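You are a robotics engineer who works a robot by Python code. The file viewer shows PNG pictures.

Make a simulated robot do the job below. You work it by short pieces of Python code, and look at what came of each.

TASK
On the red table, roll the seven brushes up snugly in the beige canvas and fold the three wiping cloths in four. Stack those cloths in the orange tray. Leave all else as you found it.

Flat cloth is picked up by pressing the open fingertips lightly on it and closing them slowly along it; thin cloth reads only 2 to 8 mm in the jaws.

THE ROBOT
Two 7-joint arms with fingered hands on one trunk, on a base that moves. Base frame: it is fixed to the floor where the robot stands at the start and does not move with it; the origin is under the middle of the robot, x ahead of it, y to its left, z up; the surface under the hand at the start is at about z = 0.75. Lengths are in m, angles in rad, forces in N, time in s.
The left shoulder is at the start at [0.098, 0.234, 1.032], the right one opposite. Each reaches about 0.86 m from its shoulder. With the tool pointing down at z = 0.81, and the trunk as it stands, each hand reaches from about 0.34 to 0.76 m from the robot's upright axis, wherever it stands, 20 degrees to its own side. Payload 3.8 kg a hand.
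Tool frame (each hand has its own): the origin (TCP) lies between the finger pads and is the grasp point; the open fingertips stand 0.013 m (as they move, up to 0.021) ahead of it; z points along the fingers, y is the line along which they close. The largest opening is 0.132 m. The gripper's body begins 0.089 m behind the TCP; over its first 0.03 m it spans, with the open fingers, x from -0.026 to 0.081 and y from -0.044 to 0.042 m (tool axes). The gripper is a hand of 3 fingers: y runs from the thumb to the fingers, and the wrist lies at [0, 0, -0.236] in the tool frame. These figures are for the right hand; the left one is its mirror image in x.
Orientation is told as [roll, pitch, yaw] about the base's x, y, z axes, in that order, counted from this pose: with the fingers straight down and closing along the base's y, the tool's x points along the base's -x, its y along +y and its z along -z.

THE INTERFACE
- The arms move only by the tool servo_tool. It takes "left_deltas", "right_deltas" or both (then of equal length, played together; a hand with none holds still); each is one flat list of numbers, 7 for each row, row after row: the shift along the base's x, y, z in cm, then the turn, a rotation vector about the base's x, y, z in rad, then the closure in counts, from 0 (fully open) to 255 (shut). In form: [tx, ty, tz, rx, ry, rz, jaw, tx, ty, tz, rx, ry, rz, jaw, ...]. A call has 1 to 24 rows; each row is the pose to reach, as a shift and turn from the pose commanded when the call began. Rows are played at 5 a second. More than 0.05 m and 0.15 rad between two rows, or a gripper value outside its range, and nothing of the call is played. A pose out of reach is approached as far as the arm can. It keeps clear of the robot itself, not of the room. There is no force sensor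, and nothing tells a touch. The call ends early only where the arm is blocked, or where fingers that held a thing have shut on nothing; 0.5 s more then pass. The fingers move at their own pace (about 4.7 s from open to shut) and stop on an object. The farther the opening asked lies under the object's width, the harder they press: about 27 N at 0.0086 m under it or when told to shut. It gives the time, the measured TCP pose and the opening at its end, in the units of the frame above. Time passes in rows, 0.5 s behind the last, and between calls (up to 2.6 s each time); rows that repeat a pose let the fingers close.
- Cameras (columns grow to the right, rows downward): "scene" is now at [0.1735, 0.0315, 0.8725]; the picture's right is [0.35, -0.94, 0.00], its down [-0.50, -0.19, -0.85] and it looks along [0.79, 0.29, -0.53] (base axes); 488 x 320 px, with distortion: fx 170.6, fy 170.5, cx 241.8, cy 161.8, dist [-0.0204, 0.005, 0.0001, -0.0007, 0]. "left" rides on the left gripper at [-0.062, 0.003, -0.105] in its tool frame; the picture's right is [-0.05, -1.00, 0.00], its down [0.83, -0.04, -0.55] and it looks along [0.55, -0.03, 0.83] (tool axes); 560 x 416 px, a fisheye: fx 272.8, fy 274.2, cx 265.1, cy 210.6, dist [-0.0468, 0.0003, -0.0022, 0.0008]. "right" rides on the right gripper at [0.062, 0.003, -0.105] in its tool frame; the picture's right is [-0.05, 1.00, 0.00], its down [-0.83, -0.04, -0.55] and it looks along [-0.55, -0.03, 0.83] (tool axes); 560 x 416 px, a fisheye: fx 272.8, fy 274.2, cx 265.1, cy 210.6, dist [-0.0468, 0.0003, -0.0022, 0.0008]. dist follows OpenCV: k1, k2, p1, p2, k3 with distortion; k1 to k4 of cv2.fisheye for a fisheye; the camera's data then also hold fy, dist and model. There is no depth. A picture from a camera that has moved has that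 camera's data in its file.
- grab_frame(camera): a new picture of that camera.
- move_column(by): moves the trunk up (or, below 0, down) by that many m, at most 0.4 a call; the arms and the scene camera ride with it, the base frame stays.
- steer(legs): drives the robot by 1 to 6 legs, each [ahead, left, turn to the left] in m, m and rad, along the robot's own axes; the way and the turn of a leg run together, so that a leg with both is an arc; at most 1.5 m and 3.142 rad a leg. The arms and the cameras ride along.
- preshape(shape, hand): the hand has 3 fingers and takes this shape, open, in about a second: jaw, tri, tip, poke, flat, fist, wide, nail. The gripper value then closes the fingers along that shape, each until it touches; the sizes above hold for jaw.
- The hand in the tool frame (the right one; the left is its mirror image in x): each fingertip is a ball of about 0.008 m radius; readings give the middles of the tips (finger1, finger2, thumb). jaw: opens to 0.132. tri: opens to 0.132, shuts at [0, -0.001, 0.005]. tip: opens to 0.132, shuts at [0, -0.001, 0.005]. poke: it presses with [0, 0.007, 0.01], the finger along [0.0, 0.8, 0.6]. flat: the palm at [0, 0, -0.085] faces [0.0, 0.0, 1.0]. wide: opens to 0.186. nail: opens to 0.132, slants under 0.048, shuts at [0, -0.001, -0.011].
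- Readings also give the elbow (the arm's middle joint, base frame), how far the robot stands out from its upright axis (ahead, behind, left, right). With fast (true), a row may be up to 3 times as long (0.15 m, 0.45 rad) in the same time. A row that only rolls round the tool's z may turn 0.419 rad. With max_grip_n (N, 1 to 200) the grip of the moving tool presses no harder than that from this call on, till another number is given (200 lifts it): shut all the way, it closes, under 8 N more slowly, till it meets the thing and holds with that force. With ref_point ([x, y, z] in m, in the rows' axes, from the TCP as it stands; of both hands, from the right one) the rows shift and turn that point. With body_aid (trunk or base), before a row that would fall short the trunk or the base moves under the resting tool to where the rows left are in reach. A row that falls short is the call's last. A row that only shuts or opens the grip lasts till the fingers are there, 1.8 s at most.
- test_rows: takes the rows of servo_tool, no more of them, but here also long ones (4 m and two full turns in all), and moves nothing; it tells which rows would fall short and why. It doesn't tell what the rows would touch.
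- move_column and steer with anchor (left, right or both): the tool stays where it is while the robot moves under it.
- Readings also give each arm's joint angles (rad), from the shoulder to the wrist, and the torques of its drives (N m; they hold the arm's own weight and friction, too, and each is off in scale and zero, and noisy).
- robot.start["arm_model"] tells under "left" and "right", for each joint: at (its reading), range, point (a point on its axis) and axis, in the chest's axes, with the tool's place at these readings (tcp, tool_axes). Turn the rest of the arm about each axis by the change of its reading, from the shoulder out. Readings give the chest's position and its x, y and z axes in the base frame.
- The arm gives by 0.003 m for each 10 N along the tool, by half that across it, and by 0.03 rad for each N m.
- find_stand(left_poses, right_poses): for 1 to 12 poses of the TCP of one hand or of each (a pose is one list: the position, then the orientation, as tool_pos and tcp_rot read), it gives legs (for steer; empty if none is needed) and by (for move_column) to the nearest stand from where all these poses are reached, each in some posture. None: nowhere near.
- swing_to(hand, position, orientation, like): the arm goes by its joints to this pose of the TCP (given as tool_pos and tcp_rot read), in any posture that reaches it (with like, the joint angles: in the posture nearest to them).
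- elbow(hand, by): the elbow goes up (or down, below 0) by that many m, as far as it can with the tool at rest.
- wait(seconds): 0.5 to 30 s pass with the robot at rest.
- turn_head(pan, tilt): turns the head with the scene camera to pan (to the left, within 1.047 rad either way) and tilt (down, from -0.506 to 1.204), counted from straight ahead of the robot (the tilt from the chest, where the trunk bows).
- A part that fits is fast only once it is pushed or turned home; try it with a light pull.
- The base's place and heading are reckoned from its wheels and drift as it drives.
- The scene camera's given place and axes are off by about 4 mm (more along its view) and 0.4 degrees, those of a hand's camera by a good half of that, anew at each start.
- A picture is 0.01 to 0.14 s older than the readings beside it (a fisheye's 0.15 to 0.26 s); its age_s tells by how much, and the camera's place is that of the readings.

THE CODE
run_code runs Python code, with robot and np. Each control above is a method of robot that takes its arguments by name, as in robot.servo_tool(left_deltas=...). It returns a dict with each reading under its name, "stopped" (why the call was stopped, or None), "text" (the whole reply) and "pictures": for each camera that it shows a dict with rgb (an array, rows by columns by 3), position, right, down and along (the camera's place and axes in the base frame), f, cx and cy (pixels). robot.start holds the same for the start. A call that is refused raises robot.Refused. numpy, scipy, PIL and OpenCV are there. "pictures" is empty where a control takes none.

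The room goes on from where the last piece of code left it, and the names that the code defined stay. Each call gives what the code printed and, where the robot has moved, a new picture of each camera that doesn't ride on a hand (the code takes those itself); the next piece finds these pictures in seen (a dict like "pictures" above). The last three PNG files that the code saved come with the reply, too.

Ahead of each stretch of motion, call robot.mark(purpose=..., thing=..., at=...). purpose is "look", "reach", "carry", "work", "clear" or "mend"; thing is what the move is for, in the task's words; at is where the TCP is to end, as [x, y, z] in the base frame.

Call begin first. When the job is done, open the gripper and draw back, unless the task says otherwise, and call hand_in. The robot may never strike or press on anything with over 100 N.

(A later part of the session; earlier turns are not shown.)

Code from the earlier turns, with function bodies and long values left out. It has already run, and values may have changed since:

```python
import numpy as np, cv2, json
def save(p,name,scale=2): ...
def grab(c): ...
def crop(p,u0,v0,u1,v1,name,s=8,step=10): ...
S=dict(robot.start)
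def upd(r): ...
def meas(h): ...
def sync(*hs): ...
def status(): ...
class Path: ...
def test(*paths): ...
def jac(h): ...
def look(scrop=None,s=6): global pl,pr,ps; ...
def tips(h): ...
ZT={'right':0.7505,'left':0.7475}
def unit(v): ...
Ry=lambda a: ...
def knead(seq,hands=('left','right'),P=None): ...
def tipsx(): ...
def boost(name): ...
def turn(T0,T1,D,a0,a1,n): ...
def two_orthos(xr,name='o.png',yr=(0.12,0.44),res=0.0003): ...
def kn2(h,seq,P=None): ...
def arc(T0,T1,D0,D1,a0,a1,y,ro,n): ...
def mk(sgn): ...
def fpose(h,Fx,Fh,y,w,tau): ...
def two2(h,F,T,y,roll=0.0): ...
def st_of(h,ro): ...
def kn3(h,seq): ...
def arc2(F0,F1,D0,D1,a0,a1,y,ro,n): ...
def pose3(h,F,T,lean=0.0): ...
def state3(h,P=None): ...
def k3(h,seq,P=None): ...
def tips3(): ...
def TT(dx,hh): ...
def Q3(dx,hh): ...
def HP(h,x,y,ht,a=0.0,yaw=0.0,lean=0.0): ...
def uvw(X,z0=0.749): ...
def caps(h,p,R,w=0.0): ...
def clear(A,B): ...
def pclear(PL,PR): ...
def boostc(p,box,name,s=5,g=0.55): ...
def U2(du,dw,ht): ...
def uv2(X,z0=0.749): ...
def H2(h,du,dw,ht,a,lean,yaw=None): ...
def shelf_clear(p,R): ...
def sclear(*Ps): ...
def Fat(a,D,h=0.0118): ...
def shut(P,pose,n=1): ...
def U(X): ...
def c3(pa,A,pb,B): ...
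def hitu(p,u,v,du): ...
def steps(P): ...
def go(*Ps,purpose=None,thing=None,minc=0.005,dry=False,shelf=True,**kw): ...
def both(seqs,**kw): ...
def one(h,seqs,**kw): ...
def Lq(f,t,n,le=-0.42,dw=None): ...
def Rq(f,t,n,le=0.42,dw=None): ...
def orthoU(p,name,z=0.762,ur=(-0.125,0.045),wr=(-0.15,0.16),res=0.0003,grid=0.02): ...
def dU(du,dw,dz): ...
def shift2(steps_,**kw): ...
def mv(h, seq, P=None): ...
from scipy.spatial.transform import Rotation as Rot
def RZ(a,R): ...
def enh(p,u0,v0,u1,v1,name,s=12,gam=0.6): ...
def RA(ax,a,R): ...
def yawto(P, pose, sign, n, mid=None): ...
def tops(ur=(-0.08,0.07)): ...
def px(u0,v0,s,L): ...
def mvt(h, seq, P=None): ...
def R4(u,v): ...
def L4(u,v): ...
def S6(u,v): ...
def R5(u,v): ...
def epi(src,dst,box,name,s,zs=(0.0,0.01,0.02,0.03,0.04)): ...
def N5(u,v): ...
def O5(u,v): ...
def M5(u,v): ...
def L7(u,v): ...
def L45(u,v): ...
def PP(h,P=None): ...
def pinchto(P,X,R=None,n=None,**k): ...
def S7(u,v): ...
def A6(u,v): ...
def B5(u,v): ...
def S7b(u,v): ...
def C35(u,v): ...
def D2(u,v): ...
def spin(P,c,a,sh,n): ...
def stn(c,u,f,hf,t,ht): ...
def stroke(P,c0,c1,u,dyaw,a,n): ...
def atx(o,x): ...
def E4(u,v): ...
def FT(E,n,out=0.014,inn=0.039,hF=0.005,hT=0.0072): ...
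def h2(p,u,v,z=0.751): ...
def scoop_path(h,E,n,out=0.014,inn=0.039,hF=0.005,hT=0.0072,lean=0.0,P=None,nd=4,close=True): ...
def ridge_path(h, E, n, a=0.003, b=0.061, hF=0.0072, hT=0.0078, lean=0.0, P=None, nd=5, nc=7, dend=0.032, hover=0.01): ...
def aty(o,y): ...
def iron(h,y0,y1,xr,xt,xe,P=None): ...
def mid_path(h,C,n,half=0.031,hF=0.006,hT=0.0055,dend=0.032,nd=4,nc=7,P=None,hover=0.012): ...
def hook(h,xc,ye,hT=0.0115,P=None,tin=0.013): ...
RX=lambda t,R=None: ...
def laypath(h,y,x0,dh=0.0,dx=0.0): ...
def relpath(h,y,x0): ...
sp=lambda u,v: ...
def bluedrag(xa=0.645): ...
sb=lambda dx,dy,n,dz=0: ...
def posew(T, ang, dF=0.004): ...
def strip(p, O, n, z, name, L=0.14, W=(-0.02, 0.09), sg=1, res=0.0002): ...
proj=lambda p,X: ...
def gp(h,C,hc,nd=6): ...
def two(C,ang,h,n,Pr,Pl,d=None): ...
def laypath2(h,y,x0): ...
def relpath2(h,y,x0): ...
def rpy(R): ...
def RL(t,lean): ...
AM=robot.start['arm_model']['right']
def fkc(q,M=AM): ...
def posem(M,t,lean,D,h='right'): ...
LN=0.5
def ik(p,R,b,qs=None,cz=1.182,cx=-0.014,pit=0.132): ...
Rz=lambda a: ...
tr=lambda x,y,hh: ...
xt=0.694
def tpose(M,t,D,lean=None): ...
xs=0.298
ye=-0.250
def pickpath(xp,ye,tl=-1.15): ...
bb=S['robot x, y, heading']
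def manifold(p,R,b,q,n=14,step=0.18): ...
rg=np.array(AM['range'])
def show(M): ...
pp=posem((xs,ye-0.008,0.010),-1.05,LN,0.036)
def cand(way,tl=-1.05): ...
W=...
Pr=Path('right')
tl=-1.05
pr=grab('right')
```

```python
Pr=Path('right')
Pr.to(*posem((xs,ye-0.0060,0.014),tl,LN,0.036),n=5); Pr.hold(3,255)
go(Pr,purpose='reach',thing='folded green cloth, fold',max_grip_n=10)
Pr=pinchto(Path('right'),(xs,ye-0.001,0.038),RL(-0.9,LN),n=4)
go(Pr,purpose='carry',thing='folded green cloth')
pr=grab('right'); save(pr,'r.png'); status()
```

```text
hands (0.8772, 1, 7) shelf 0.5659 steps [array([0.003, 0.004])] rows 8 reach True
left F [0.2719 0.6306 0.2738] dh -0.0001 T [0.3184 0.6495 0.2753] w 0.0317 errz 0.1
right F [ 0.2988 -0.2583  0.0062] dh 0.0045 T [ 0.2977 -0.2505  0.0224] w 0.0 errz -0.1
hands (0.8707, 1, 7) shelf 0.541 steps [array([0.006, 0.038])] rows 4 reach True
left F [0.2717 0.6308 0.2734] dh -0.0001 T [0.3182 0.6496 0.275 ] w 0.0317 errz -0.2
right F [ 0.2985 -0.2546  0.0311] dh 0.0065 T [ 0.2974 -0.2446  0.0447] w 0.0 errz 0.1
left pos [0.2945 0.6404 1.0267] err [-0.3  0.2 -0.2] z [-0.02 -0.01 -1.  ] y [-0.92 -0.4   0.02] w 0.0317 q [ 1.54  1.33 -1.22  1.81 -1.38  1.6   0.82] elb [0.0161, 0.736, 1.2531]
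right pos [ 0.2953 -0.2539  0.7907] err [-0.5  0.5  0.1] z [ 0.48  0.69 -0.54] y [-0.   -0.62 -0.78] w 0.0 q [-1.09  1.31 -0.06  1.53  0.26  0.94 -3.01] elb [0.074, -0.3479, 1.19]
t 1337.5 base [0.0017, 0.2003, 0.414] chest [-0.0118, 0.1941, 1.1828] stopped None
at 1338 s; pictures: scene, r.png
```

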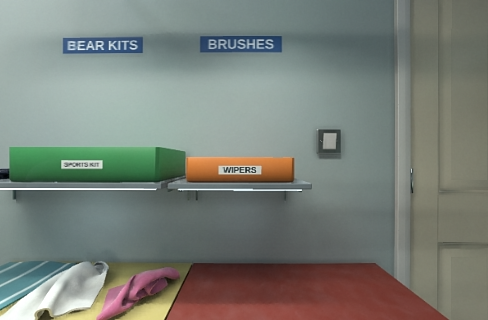

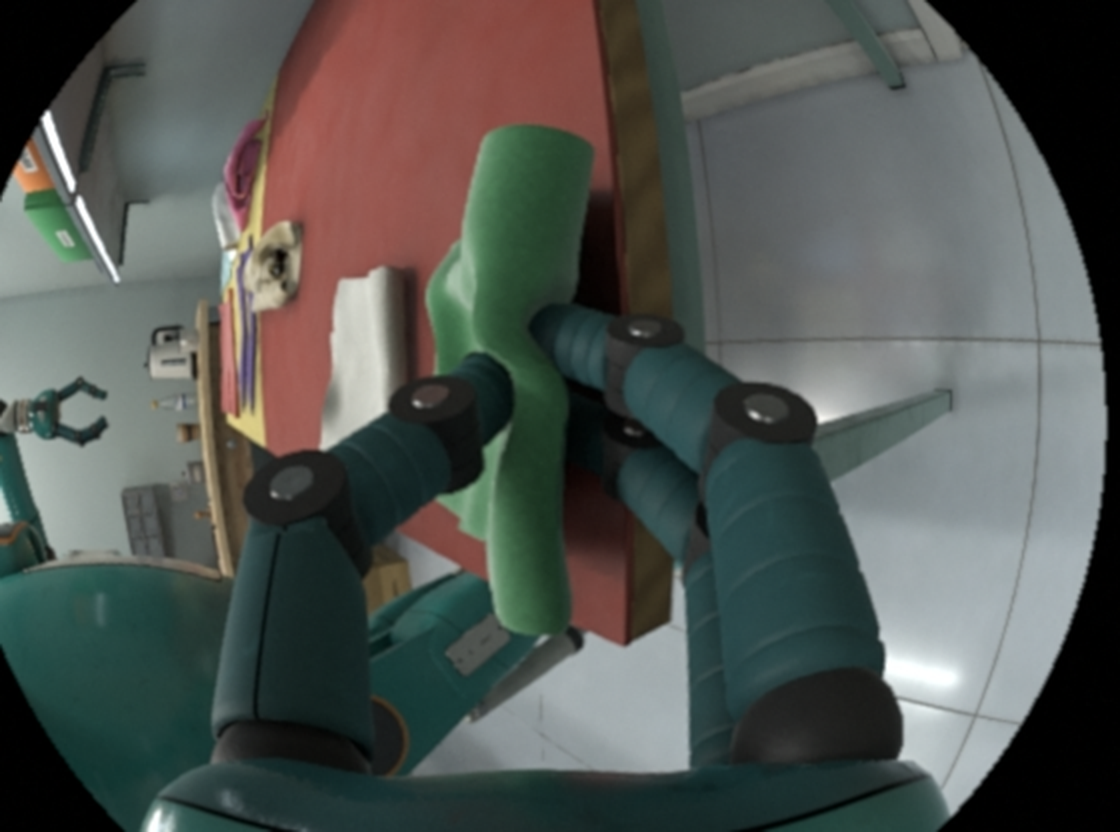

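```python
Pr=Path('right')
pinchto(Pr,(xs+0.006,-0.230,0.082),RL(-0.70,LN),n=6)
pinchto(Pr,(0.325,-0.205,0.13),RL(-0.47,LN),n=7)
pinchto(Pr,(0.42,-0.21,0.165),RL(-0.3,LN),n=6)
pinchto(Pr,(0.55,-0.19,0.21),RL(-0.25,LN),n=5)
go(Pr,purpose='carry',thing='folded green cloth')
pr=grab('right'); ps=grab('scene'); save(pr,'r.png'); status()
```

```text
hands (0.7803, 12, 7) shelf 0.2741 steps [array([0.028, 0.033])] rows 24 reach True
left F [0.272  0.6308 0.2736] dh -0.0001 T [0.3185 0.6496 0.2752] w 0.0317 errz 0.0
right F [ 0.5506 -0.1957  0.2066] dh 0.0101 T [ 0.5498 -0.1808  0.212 ] w 0.0 errz 0.4
left pos [0.2948 0.6404 1.0269] err [0.  0.2 0. ] z [-0.02 -0.01 -1.  ] y [-0.92 -0.4   0.02] w 0.0317 q [ 1.54  1.32 -1.22  1.81 -1.38  1.6   0.82] elb [0.0161, 0.736, 1.2531]
right pos [ 0.5477 -0.1909  0.9646] err [-0.1  0.6  0.4] z [ 0.48  0.22 -0.85] y [ 0.   -0.97 -0.25] w 0.0 q [-0.41  1.19  0.72  1.92 -1.77  1.28 -1.11] elb [0.1569, -0.3291, 1.0949]
t 1344.7 base [0.0017, 0.2004, 0.414] chest [-0.0118, 0.1941, 1.1829] stopped None
at 1345 s; pictures: scene, r.png
```

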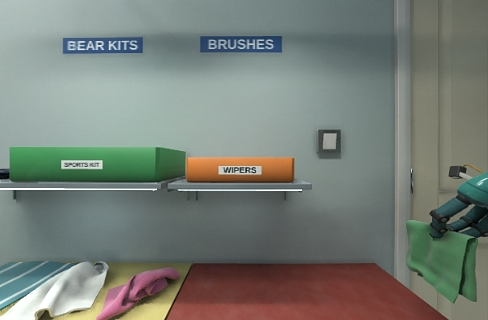

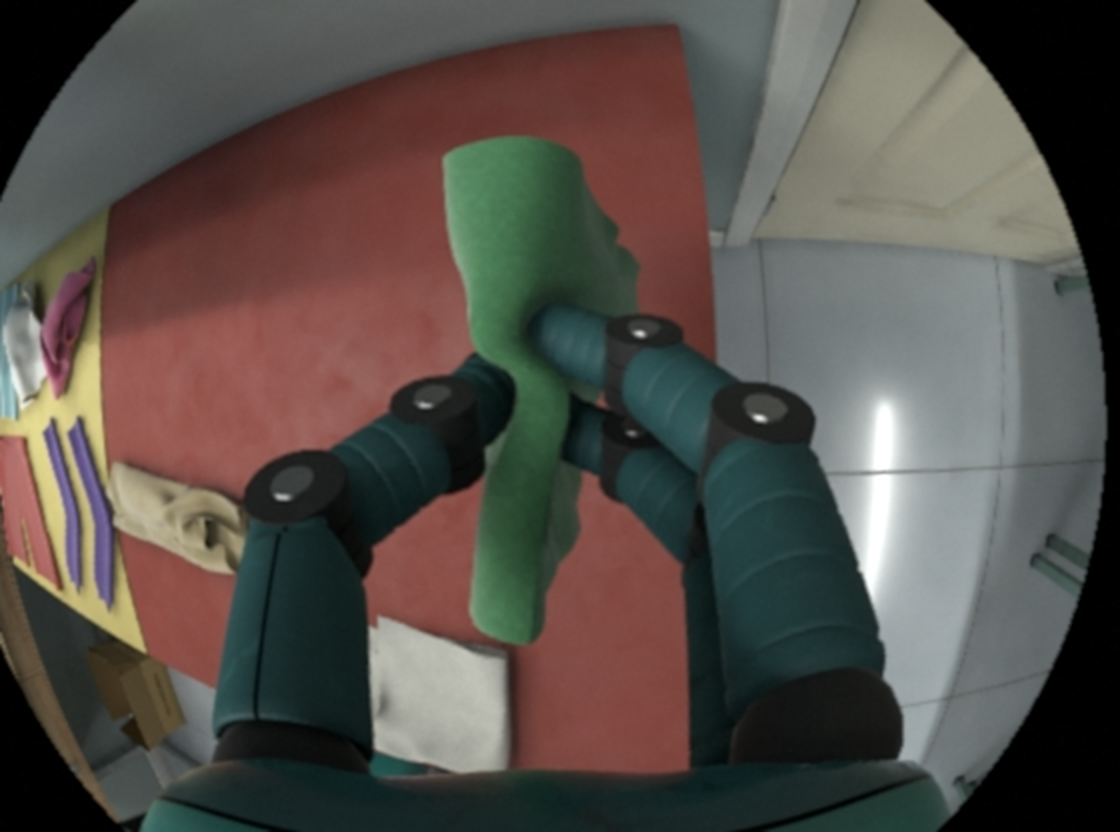

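```python
Pr=Path('right')
pinchto(Pr,(0.59,-0.13,0.35),RL(-0.2,LN),n=6)
pinchto(Pr,(0.60,-0.02,0.505),RL(-0.2,LN),n=7)
pinchto(Pr,(0.62,0.12,0.54),RL(-0.2,LN),n=5)
pinchto(Pr,(0.665,0.26,0.54),RL(-0.2,LN),n=6)
go(Pr,purpose='carry',thing='folded green cloth')
pr=grab('right'); ps=grab('scene'); save(pr,'r.png'); status(); crop(ps,160,60,320,200,'a.png',s=7)
```

```text
hands (0.4441, 10, 12) shelf 0.2348 steps [array([0.029, 0.008])] rows 24 reach True
left F [0.2719 0.6308 0.2736] dh -0.0001 T [0.3184 0.6497 0.2752] w 0.0317 errz 0.0
right F [0.6651 0.2541 0.5368] dh 0.0108 T [0.6648 0.269  0.5413] w 0.0 errz 0.1
left pos [0.2947 0.6405 1.0269] err [-0.1  0.3  0. ] z [-0.02 -0.01 -1.  ] y [-0.92 -0.4   0.02] w 0.0317 q [ 1.55  1.33 -1.22  1.81 -1.38  1.6   0.83] elb [0.0162, 0.737, 1.2521]
right pos [0.6626 0.259  1.2944] err [-0.2  0.3  0.1] z [ 0.48  0.17 -0.86] y [-0.   -0.98 -0.2 ] w 0.0 q [ 1.96  0.87 -0.96  1.07 -1.83  1.74 -0.52] elb [0.4189, 0.005, 1.3311]
t 1352.4 base [0.0017, 0.2004, 0.414] chest [-0.011, 0.1948, 1.1817] stopped None
at 1353 s; pictures: scene, r.png, a.png
```

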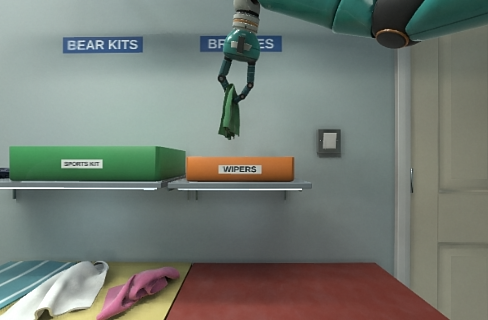

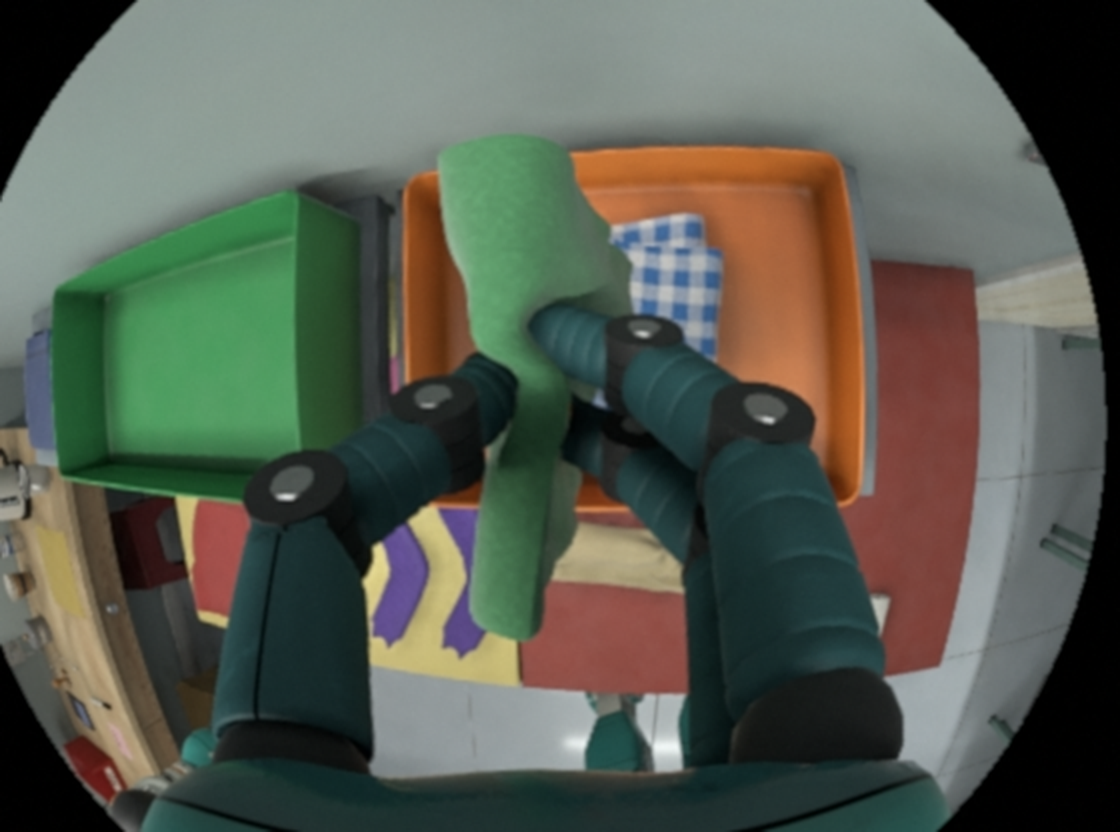

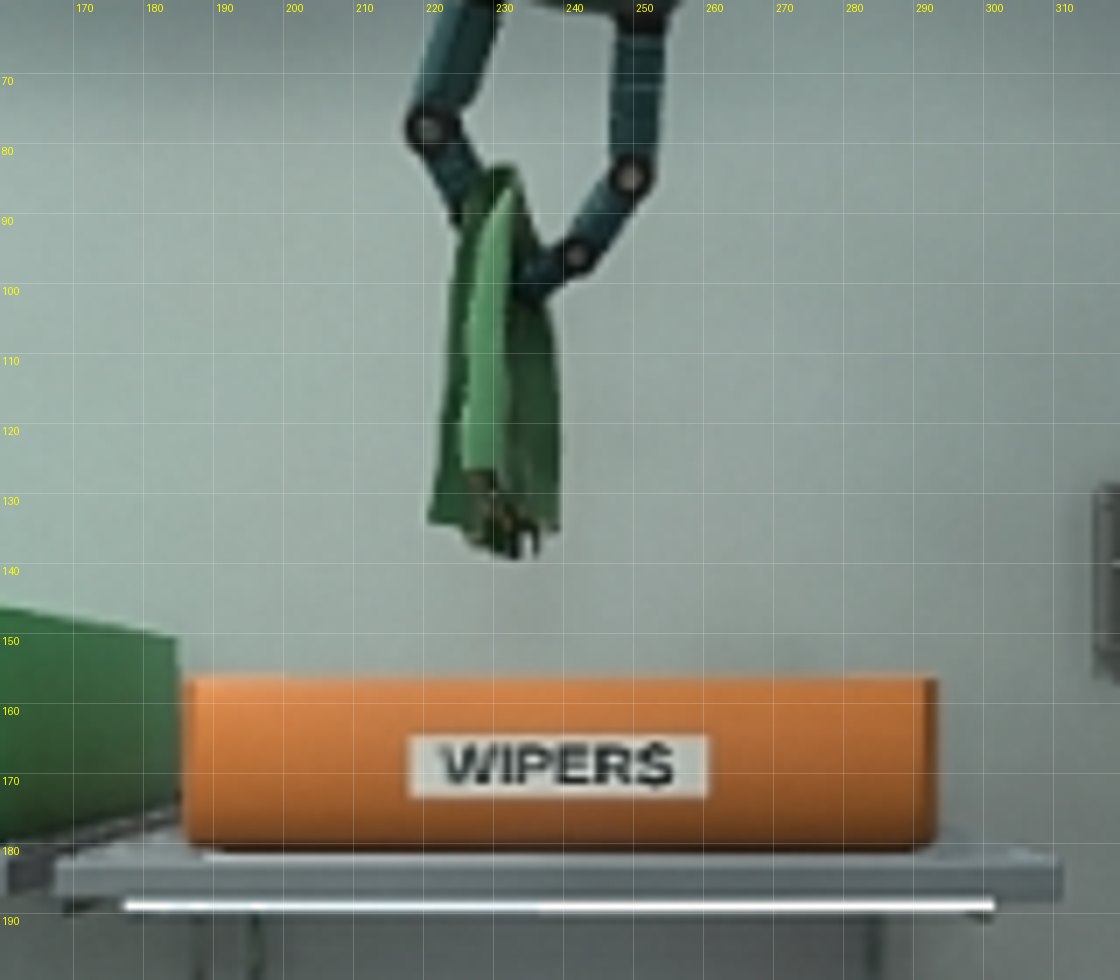

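```python
xt=0.693
Pr=Path('right')
pinchto(Pr,tr(xt-0.004,0.295,0.19),RL(-0.25,LN),n=5)
pinchto(Pr,tr(xt,0.312,0.135),RL(-0.42,LN),n=5)
pinchto(Pr,tr(xt,0.298,0.113),RL(-0.52,LN),n=3)
pinchto(Pr,tr(xt,0.268,0.092),RL(-0.6,LN),n=4)
pinchto(Pr,tr(xt,0.238,0.066),RL(-0.64,LN),n=5)
go(Pr,purpose='carry',thing='folded green cloth')
pr=grab('right'); ps=grab('scene'); save(pr,'r.png'); crop(ps,160,70,320,200,'a.png',s=7)
```

```text
hands (0.4216, 10, 12) shelf 0.0564 steps [array([0.012, 0.034])] rows 22 reach True
left F [0.2718 0.6308 0.2736] dh -0.0001 T [0.3183 0.6496 0.2752] w 0.0317 errz 0.0
right F [0.6933 0.2334 0.3799] dh 0.0085 T [0.6929 0.2457 0.3896] w 0.0 errz 0.3
at 1360 s; pictures: scene, r.png, a.png
```

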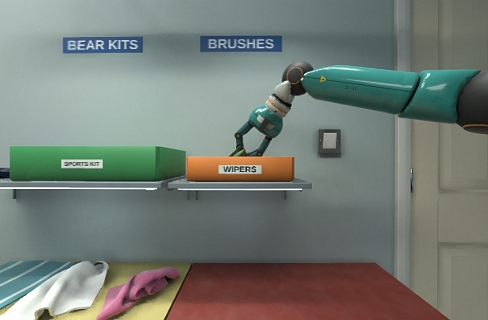

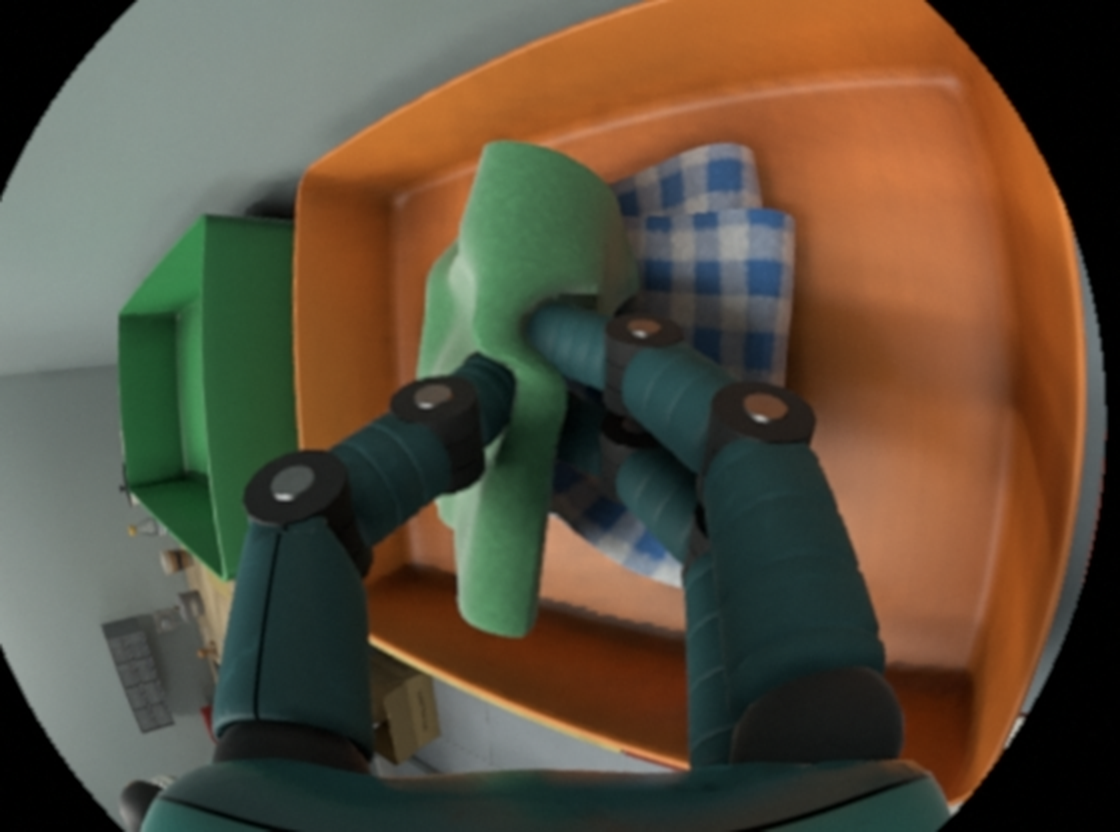

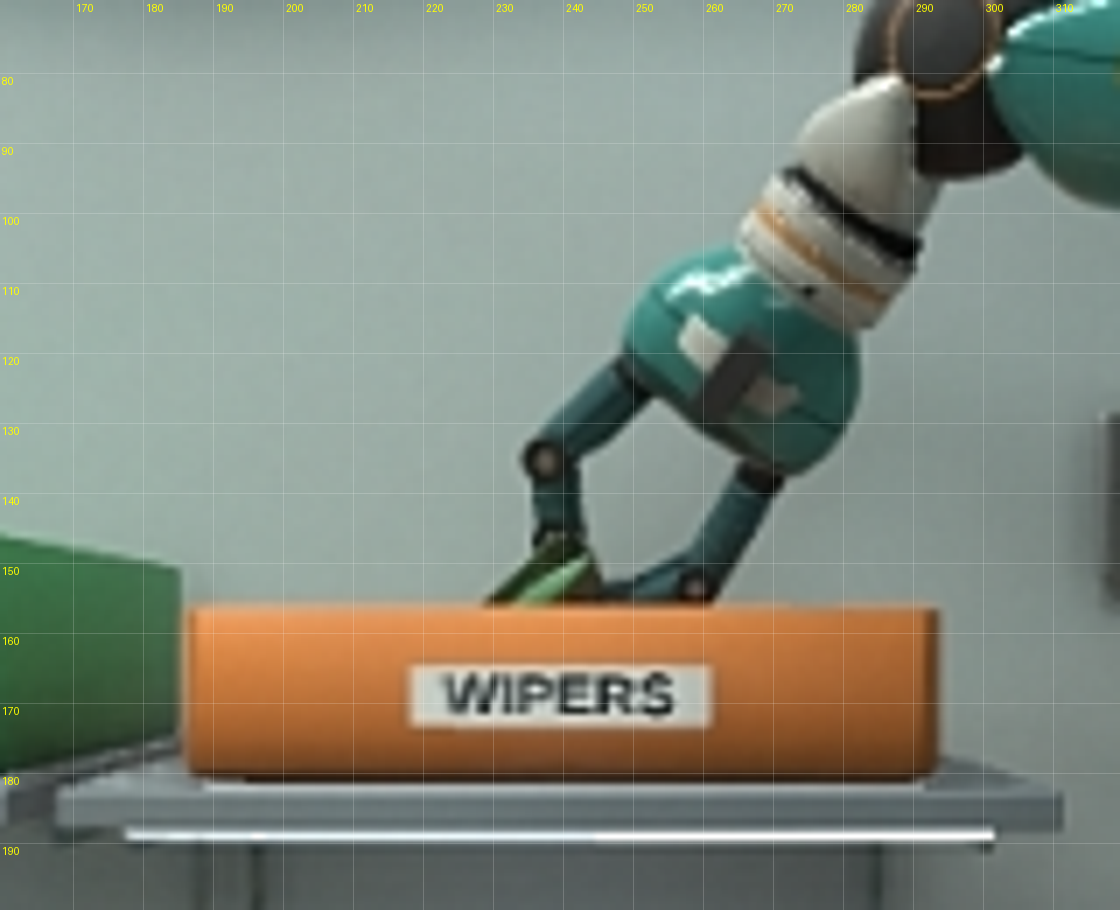

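```python
print('blue spine',h2(pr,793,216,1.078).round(3),'green free',h2(pr,418,375,1.082).round(3))
yf=0.205
Pr=Path('right')
pinchto(Pr,tr(xt,0.218,0.051),RL(-0.64,LN),n=3)
pinchto(Pr,tr(xt,yf,0.041),RL(-0.64,LN),n=3)
if go(Pr,purpose='carry',thing='folded green cloth'):
    Pr=Path('right')
    Pr.to(*tpose((xt,yf-0.001,0.049),-0.62,0.042),n=4)
    Pr.to(*tpose((xt,yf-0.026,0.056),-0.45,0.048),n=4)
    Pr.to(*tpose((xt,yf-0.032,0.085),-0.25,0.052),n=3)
    Pr.to(*tpose((0.61,0.19,0.135),-0.1,0.06),n=7)
    go(Pr,purpose='clear',thing='folded green cloth')
pr=grab('right'); ps=grab('scene'); save(pr,'r.png')
```

```text
blue spine [0.738 0.183 1.078] green free [0.698 0.339 1.082]
hands (0.4833, 12, 12) shelf 0.0314 steps [array([0.008, 0.   ])] rows 6 reach True
left F [0.2718 0.6308 0.2736] dh -0.0001 T [0.3183 0.6495 0.2752] w 0.0317 errz 0.0
right F [0.693  0.2006 0.3544] dh 0.0085 T [0.6926 0.2128 0.3641] w 0.0 errz -0.2
hands (0.4463, 12, 7) shelf 0.0338 steps [array([0.014, 0.067])] rows 18 reach True
left F [0.2718 0.6308 0.2735] dh -0.0001 T [0.3183 0.6496 0.2751] w 0.0317 errz -0.1
right F [0.6108 0.1615 0.4497] dh 0.0116 T [0.6098 0.2196 0.4573] w 0.0414 errz 0.0
at 1365 s; pictures: scene, r.png
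```

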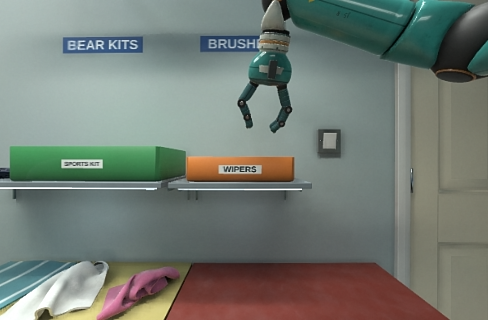

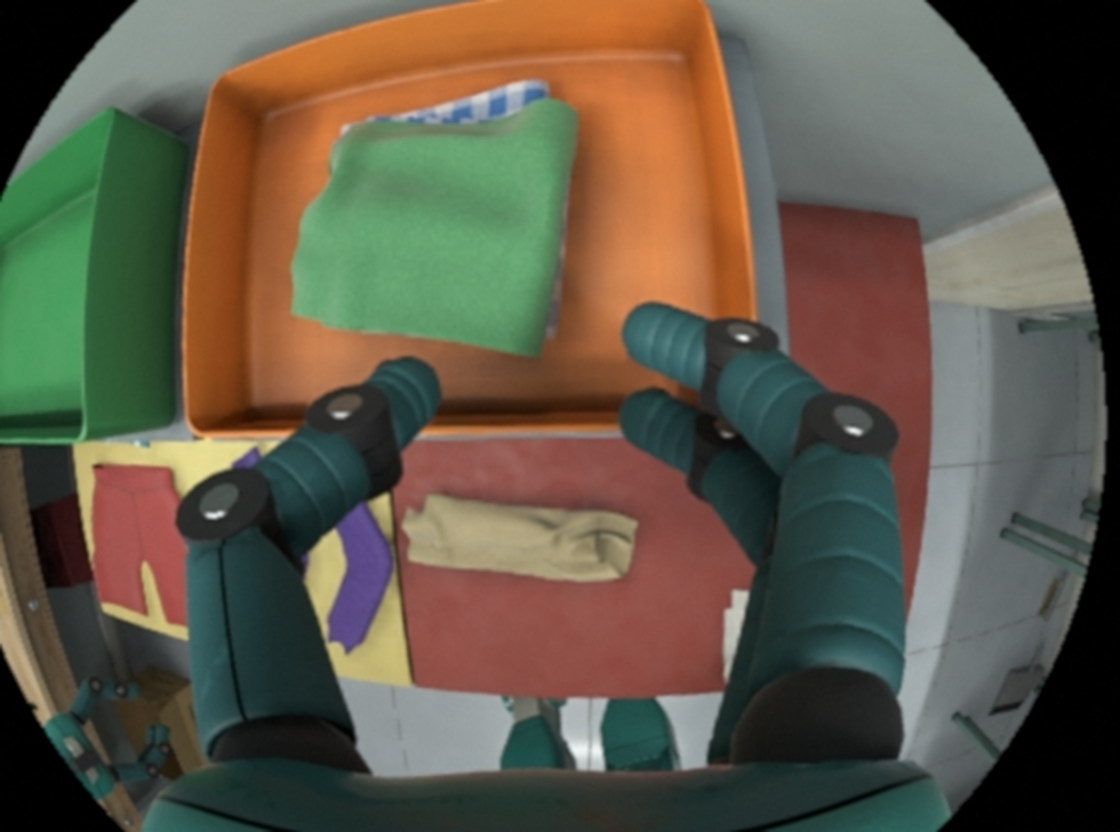

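```python
for n,(u,v,z) in dict(FL=(342,135,1.085),FR=(572,103,1.10),NR=(541,355,1.095),NL=(294,315,1.095),L=(292,268,1.09)).items(): print(n,h2(pr,u,v,z).round(3))
for xw in (0.38,0.42,0.46):
    P=Path('right')
    P.to(*posem((0.49,0.06,0.40),-0.1,0.4,0.06),n=1); P.to(*posem((0.40,-0.03,0.20),-0.05,0.2,0.062),n=1)
    k3('right',[((0.30,-0.075,0.06),(0.30,-0.012,0.06),0,1),((0.30,-0.075,0.01),(0.30,-0.012,0.01),0,1),((xw,-0.24,0.01),(xw,-0.177,0.01),0,2),((xw,-0.29,0.05),(xw,-0.225,0.06),0,1)],P)
    P.to(*posem((xw,ye-0.012,-0.002),-0.89,0.2,0.060),n=1); P.to(*posem((xw,ye-0.0045,0.0),-1.05,LN,0.05),n=1); P.to(*posem((xw,ye-0.006,0.014),-1.05,LN,0.036),n=1)
    pinchto(P,(xw+0.01,-0.2,0.13),RL(-0.45,LN),n=2); pinchto(P,(0.58,-0.13,0.35),RL(-0.2,LN),n=2); pinchto(P,(0.62,0.12,0.54),RL(-0.2,LN),n=2); pinchto(P,tr(xt,0.31,0.14),RL(-0.4,LN),n=1)
    print(xw); r=test(P)
    q=np.array(S['right_joint angles'])
    for row in P.rows[:10]:
        e,q,pts=ik(row[0],row[1],bb,qs=q)
    print('   pinch q',round(e,4),q.round(2))
```

```text
FL [0.748 0.298 1.085]
FR [0.738 0.176 1.1  ]
NR [0.621 0.197 1.095]
NL [0.649 0.319 1.095]
L [0.675 0.323 1.09 ]
0.38
right hand would fall short: row 3, 4, 5, 8, 9, 14, 15, 16, 17 (row 3: joint 2, 4 at its end (1 is at the shoulder); short by 0.162 m and 0.192 rad; another posture of the arm reaches the last pose; with body_aid the robot looks for a place from which the rows are in reach)
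right fingertips at the last pose, as now bent (base frame): [[0.704, 0.281, 1.202], [0.683, 0.285, 1.192], [0.693, 0.337, 1.221]]
   pinch q 0.0 [-0.41  0.58  0.84  1.18 -1.21  1.55 -2.08]
0.42
right hand would fall short: row 3, 4, 5, 8, 9, 10, 11, 14, 15, 16, 17 (row 3: joint 2, 4 at its end (1 is at the shoulder); short by 0.162 m and 0.192 rad; another posture of the arm reaches the last pose; with body_aid the robot looks for a place from which the rows are in reach)
right fingertips at the last pose, as now bent (base frame): [[0.704, 0.281, 1.202], [0.683, 0.285, 1.192], [0.693, 0.337, 1.221]]
   pinch q 0.0 [-0.32  0.64  0.82  1.09 -1.24  1.54 -2.07]
0.46
right hand would fall short: row 3, 4, 5, 6, 8, 9, 10, 11, 17 (row 3: joint 2, 4 at its end (1 is at the shoulder); short by 0.162 m and 0.192 rad; another posture of the arm reaches the last pose; with body_aid the robot looks for a place from which the rows are in reach)
right fingertips at the last pose, as now bent (base frame): [[0.704, 0.281, 1.202], [0.683, 0.285, 1.192], [0.693, 0.337, 1.221]]
   pinch q 0.0 [-0.21  0.7   0.79  0.98 -1.27  1.53 -2.07]
at 1365 s; pictures: scene
```

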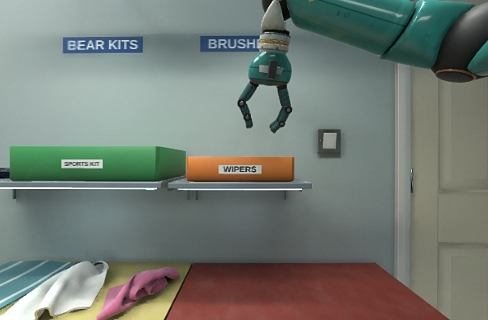

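```python
robot.mark(purpose='reach',thing='folded white cloth',at=[0.555,-0.05,1.2])
r=robot.steer(legs=[[0,0,-0.414]]); upd(r); sync(); print(r['stopped'],S['robot x, y, heading'])
r=robot.turn_head(pan=-0.35,tilt=0.7); upd(r)
for xw in (0.36,0.42):
    P=Path('right')
    P.to(*posem((0.42,-0.06,0.22),-0.05,0.2,0.062),n=2)
    k3('right',[((0.30,-0.075,0.06),(0.30,-0.012,0.06),0,1),((0.30,-0.075,0.01),(0.30,-0.012,0.01),0,1),((xw,-0.24,0.01),(xw,-0.177,0.01),0,2),((xw,-0.29,0.05),(xw,-0.225,0.06),0,1)],P)
    P.to(*posem((xw,ye-0.012,-0.002),-0.89,0.2,0.060),n=1); P.to(*posem((xw,ye-0.0045,0.0),-1.05,LN,0.05),n=1); P.to(*posem((xw,ye-0.006,0.014),-1.05,LN,0.036),n=1)
    pinchto(P,(xw+0.01,-0.2,0.13),RL(-0.45,LN),n=2); pinchto(P,(0.50,-0.13,0.35),RL(-0.2,LN),n=2); pinchto(P,(0.50,0.0,0.54),Rz(-0.414)@RL(-0.2,LN),n=2)
    print(xw); r=test(P)
status(); look()
```

```text
None [0.0028, 0.2017, 0.007]
0.36
every row is in reach
right fingertips at the last pose, as now bent (base frame): [[0.498, -0.032, 1.289], [0.479, -0.021, 1.279], [0.511, 0.027, 1.297]]
0.42
every row is in reach
right fingertips at the last pose, as now bent (base frame): [[0.498, -0.032, 1.289], [0.479, -0.021, 1.279], [0.511, 0.027, 1.297]]
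left pos [0.4447 0.4895 1.027 ] err [ 0.2  0.1 -0.1] z [-0.02 -0.   -1.  ] y [-1.   -0.    0.02] w 0.0317 q [ 1.54  1.33 -1.22  1.81 -1.38  1.6   0.83] elb [0.227, 0.6879, 1.2518]
right pos [ 0.554  -0.0489  1.2081] err [-0.2  0.   0.1] z [ 0.48 -0.11 -0.87] y [-0.39 -0.91 -0.1 ] w 0.0414 q [ 1.71  1.14 -0.9   1.66 -1.78  1.79 -0.3 ] elb [0.2741, -0.233, 1.282]
t 1368.4 base [0.0028, 0.2017, 0.006] chest [-0.0123, 0.2009, 1.182] stopped None
at 1368 s; pictures: scene, r.png, l.png
```

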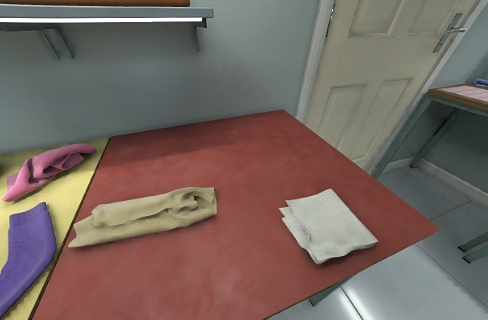

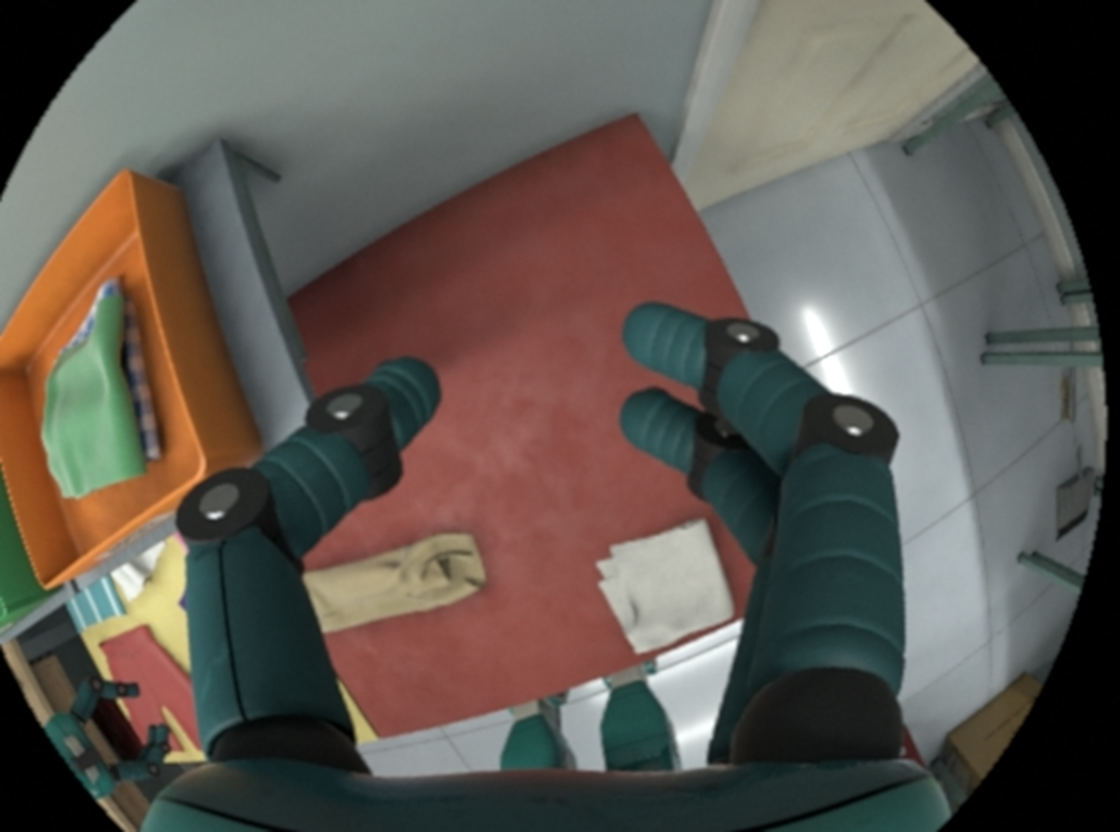

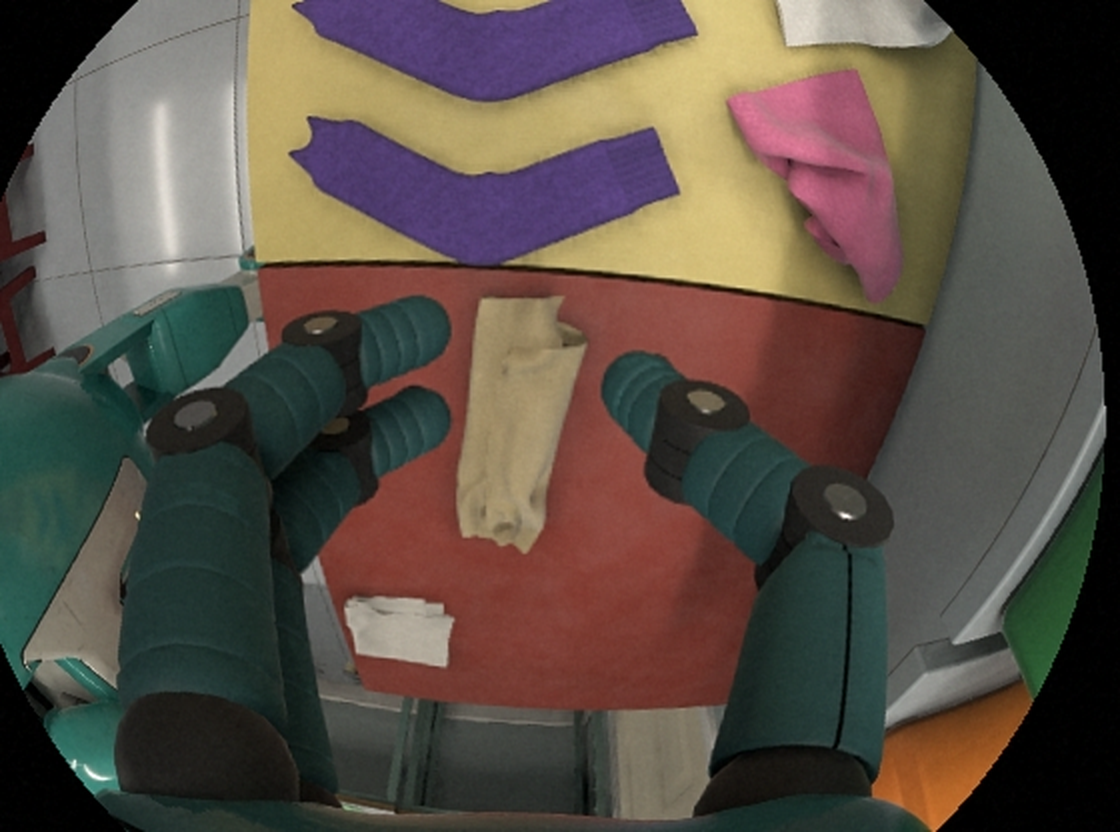

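```python
P=Path('right')
P.to(*posem((0.42,-0.05,0.22),-0.05,0.2,0.062),n=9)
k3('right',[((0.305,-0.078,0.07),(0.305,-0.015,0.07),0,8)],P)
go(P,purpose='reach',thing='folded white cloth'); status()
pr=grab('right'); save(pr,'r.png')
```

```text
hands (0.4232, 12, 7) shelf 0.1918 steps [array([0.03 , 0.058])] rows 17 reach True
left F [0.42   0.4896 0.2739] dh -0.0001 T [0.4701 0.4885 0.2754] w 0.0317 errz 0.0
right F [ 0.3044 -0.0772  0.0702] dh -0.0009 T [ 0.3043 -0.0142  0.0711] w 0.0446 errz 0.6
left pos [0.4447 0.4895 1.0271] err [0.2 0.1 0. ] z [-0.02 -0.   -1.  ] y [-1.   -0.    0.02] w 0.0317 q [ 1.55  1.33 -1.21  1.82 -1.37  1.61  0.83] elb [0.227, 0.6879, 1.2518]
right pos [ 0.3043 -0.0462  0.8259] err [-0.7  0.7  0.6] z [ 0.   -0.02 -1.  ] y [-0.   -1.    0.02] w 0.0446 q [ 0.92  1.27 -1.14  2.32 -1.96  1.41 -0.3 ] elb [0.1918, -0.3108, 1.126]
t 1372.3 base [0.0028, 0.2017, 0.006] chest [-0.0118, 0.2009, 1.1817] stopped None
at 1372 s; pictures: scene, r.png
```

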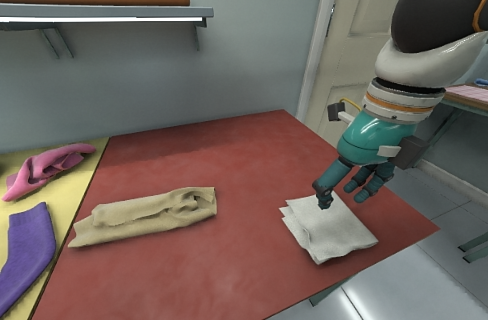

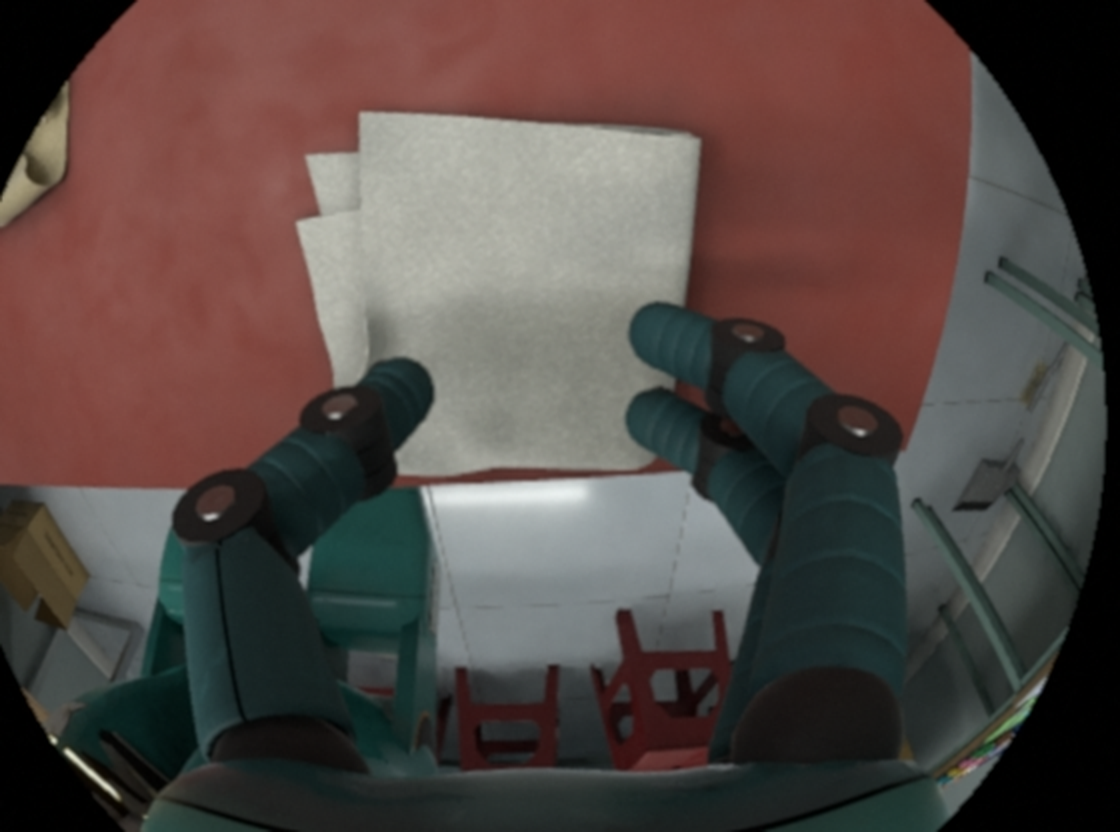

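```python
Wd={n:h2(pr,u,v,z) for n,(u,v,z) in dict(spF=(700,138,0.759),spM=(687,290,0.759),spN=(660,455,0.759),far=(520,119,0.757),near=(520,466,0.762),free=(297,222,0.756),e1=(972,100,0.751),e2=(945,330,0.751),e3=(905,447,0.751)).items()}
for n in Wd: print(n,Wd[n].round(4))
ysp=Wd['spM'][1]; xc_=(Wd['far'][0]+Wd['near'][0])/2; yF=ysp+0.042; print(xc_,yF)
P=k3('right',[((xc_,yF,0.024),(xc_,yF+0.06,0.024),0,3),((xc_,yF,0.0100),(xc_,yF+0.06,0.0100),0,3)])
if go(P,purpose='reach',thing='folded white cloth'):
    P=k3('right',[((xc_+0.07,-0.205,0.0100),(xc_+0.07,-0.145,0.0100),0,14)])
    go(P,purpose='carry',thing='folded white cloth')
pr=grab('right'); save(pr,'r.png')
```

```text
spF [ 0.3562 -0.1054  0.759 ]
spM [ 0.3026 -0.1027  0.759 ]
spN [ 0.232  -0.0977  0.759 ]
far [ 0.3621 -0.0483  0.757 ]
near [ 0.2332 -0.0405  0.762 ]
free [0.3368 0.0299 0.756 ]
e1 [ 0.3975 -0.2424  0.751 ]
e2 [ 0.2849 -0.244   0.751 ]
e3 [ 0.2174 -0.2407  0.751 ]
0.29764999999999997 -0.0607
hands (0.46, 12, 10) shelf 0.2615 steps [array([0.016, 0.   ])] rows 6 reach True
left F [0.4198 0.4898 0.274 ] dh -0.0001 T [0.47   0.4886 0.2756] w 0.0317 errz 0.2
right F [ 0.2967 -0.0607  0.0118] dh 0.0 T [0.297  0.0006 0.0112] w 0.043 errz 1.5
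hands (0.4716, 12, 10) shelf 0.2641 steps [array([0.011, 0.   ])] rows 14 reach True
left F [0.4196 0.49   0.2739] dh -0.0001 T [0.4698 0.4888 0.2754] w 0.0317 errz 0.0
right F [ 0.3669 -0.2036  0.0123] dh -0.0004 T [ 0.3675 -0.1429  0.0116] w 0.0423 errz 1.9
at 1377 s; pictures: scene, r.png
```

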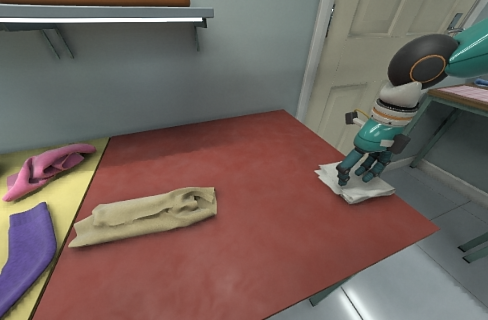

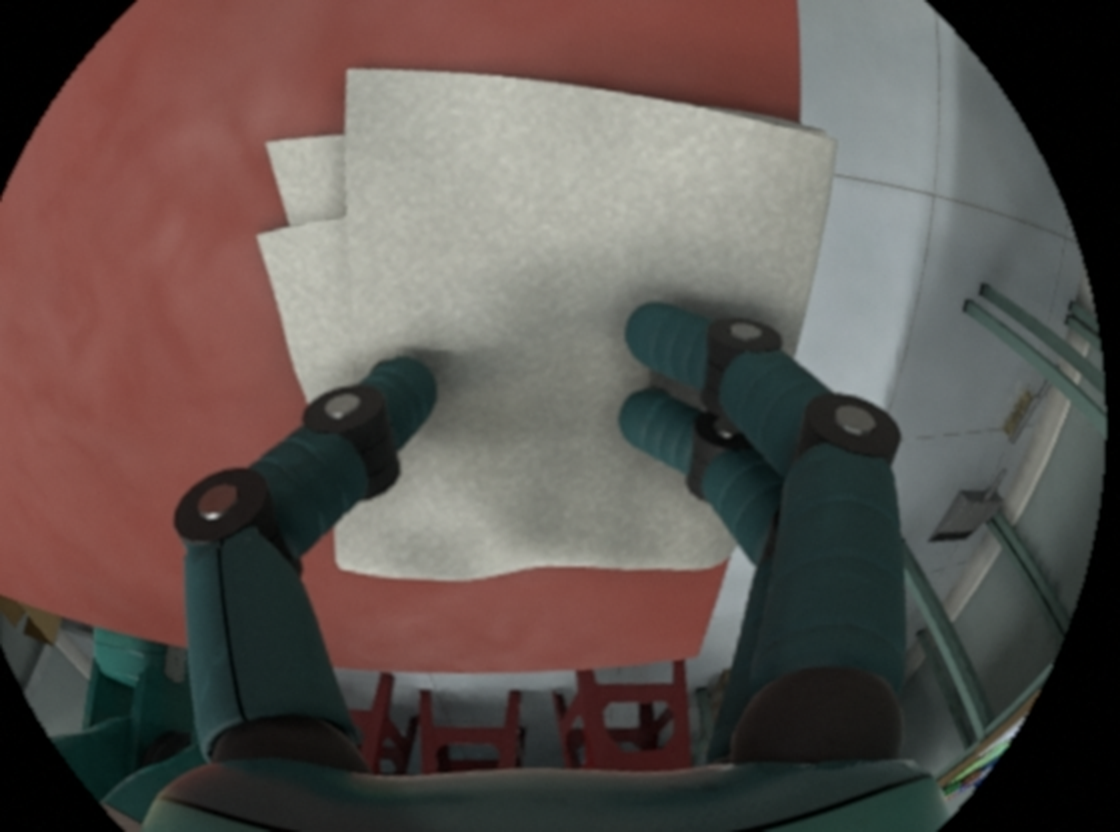

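```python
Wd={n:h2(pr,u,v,z) for n,(u,v,z) in dict(spF=(836,142,0.757),spM=(803,330,0.757),spN=(735,545,0.757),e1=(799,20,0.752),e2=(801,115,0.752),e3=(699,654,0.752),far=(560,86,0.757),near=(560,567,0.762)).items()}
for n in Wd: print(n,Wd[n].round(4))
ye=float((Wd['e1'][1]+Wd['e2'][1]+Wd['e3'][1])/3); xw=float((Wd['far'][0]+Wd['near'][0])/2); dy=(ye-0.029)-Wd['spM'][1]; print(ye,xw,dy)
x1=xc_+0.07
P=k3('right',[((x1-0.001,-0.205+dy,0.0103),(x1+0.001,-0.145+dy,0.0103),0,4)])
if go(P,purpose='carry',thing='folded white cloth'):
    P=k3('right',[((x1,-0.205+dy,0.04),(x1,-0.145+dy,0.04),0,3),((xw,ye-0.052,0.035),(xw,ye+0.012,0.05),0,4)],None)
    P.to(*posem((xw,ye-0.024,0.006),-0.65,0.1,0.066),n=4)
    P.to(*posem((xw,ye-0.013,-0.001),-0.89,0.25,0.062),n=3)
    P.to(*posem((xw,ye-0.0045,0.001),-1.07,LN,0.052),n=4)
    go(P,purpose='reach',thing='folded white cloth, fold',max_grip_n=10)
pr=grab('right'); save(pr,'r.png'); status()
```

```text
spF [ 0.4259 -0.2503  0.757 ]
spM [ 0.3759 -0.2466  0.757 ]
spN [ 0.2982 -0.2406  0.757 ]
e1 [ 0.4563 -0.2427  0.752 ]
e2 [ 0.431  -0.2428  0.752 ]
e3 [ 0.22   -0.2433  0.752 ]
far [ 0.4335 -0.1849  0.757 ]
near [ 0.3012 -0.1811  0.762 ]
-0.24293333333333333 0.36735 -0.025333333333333347
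hands (0.5924, 12, 10) shelf 0.2955 steps [array([0.006, 0.008])] rows 4 reach True
left F [0.4198 0.4898 0.2738] dh -0.0001 T [0.47   0.4887 0.2753] w 0.0317 errz -0.1
right F [ 0.3661 -0.2296  0.0117] dh -0.0004 T [ 0.3691 -0.1701  0.012 ] w 0.043 errz 1.1
hands (0.6054, 12, 10) shelf 0.3075 steps [array([0.016, 0.113])] rows 18 reach True
left F [0.4198 0.4896 0.2739] dh -0.0001 T [0.47   0.4885 0.2754] w 0.0317 errz 0.0
right F [ 0.3679 -0.2592 -0.0224] dh 0.0065 T [ 0.3672 -0.2352  0.0238] w 0.0335 errz 0.4
left pos [0.4446 0.4895 1.0271] err [0.1 0.1 0. ] z [-0.02 -0.   -1.  ] y [-1.   -0.    0.02] w 0.0317 q [ 1.54  1.33 -1.22  1.81 -1.38  1.6   0.83] elb [0.226, 0.6881, 1.253]
right pos [ 0.365  -0.2512  0.7535] err [-0.1  0.1  0.4] z [ 0.48  0.77 -0.42] y [ 0.   -0.48 -0.88] w 0.0335 q [ 0.13  1.22 -0.64  1.08 -0.24  1.1  -2.45] elb [0.048, -0.337, 1.051]
t 1382.5 base [0.0028, 0.2017, 0.006] chest [-0.0128, 0.2009, 1.1821] stopped None
at 1382 s; pictures: scene, r.png
```

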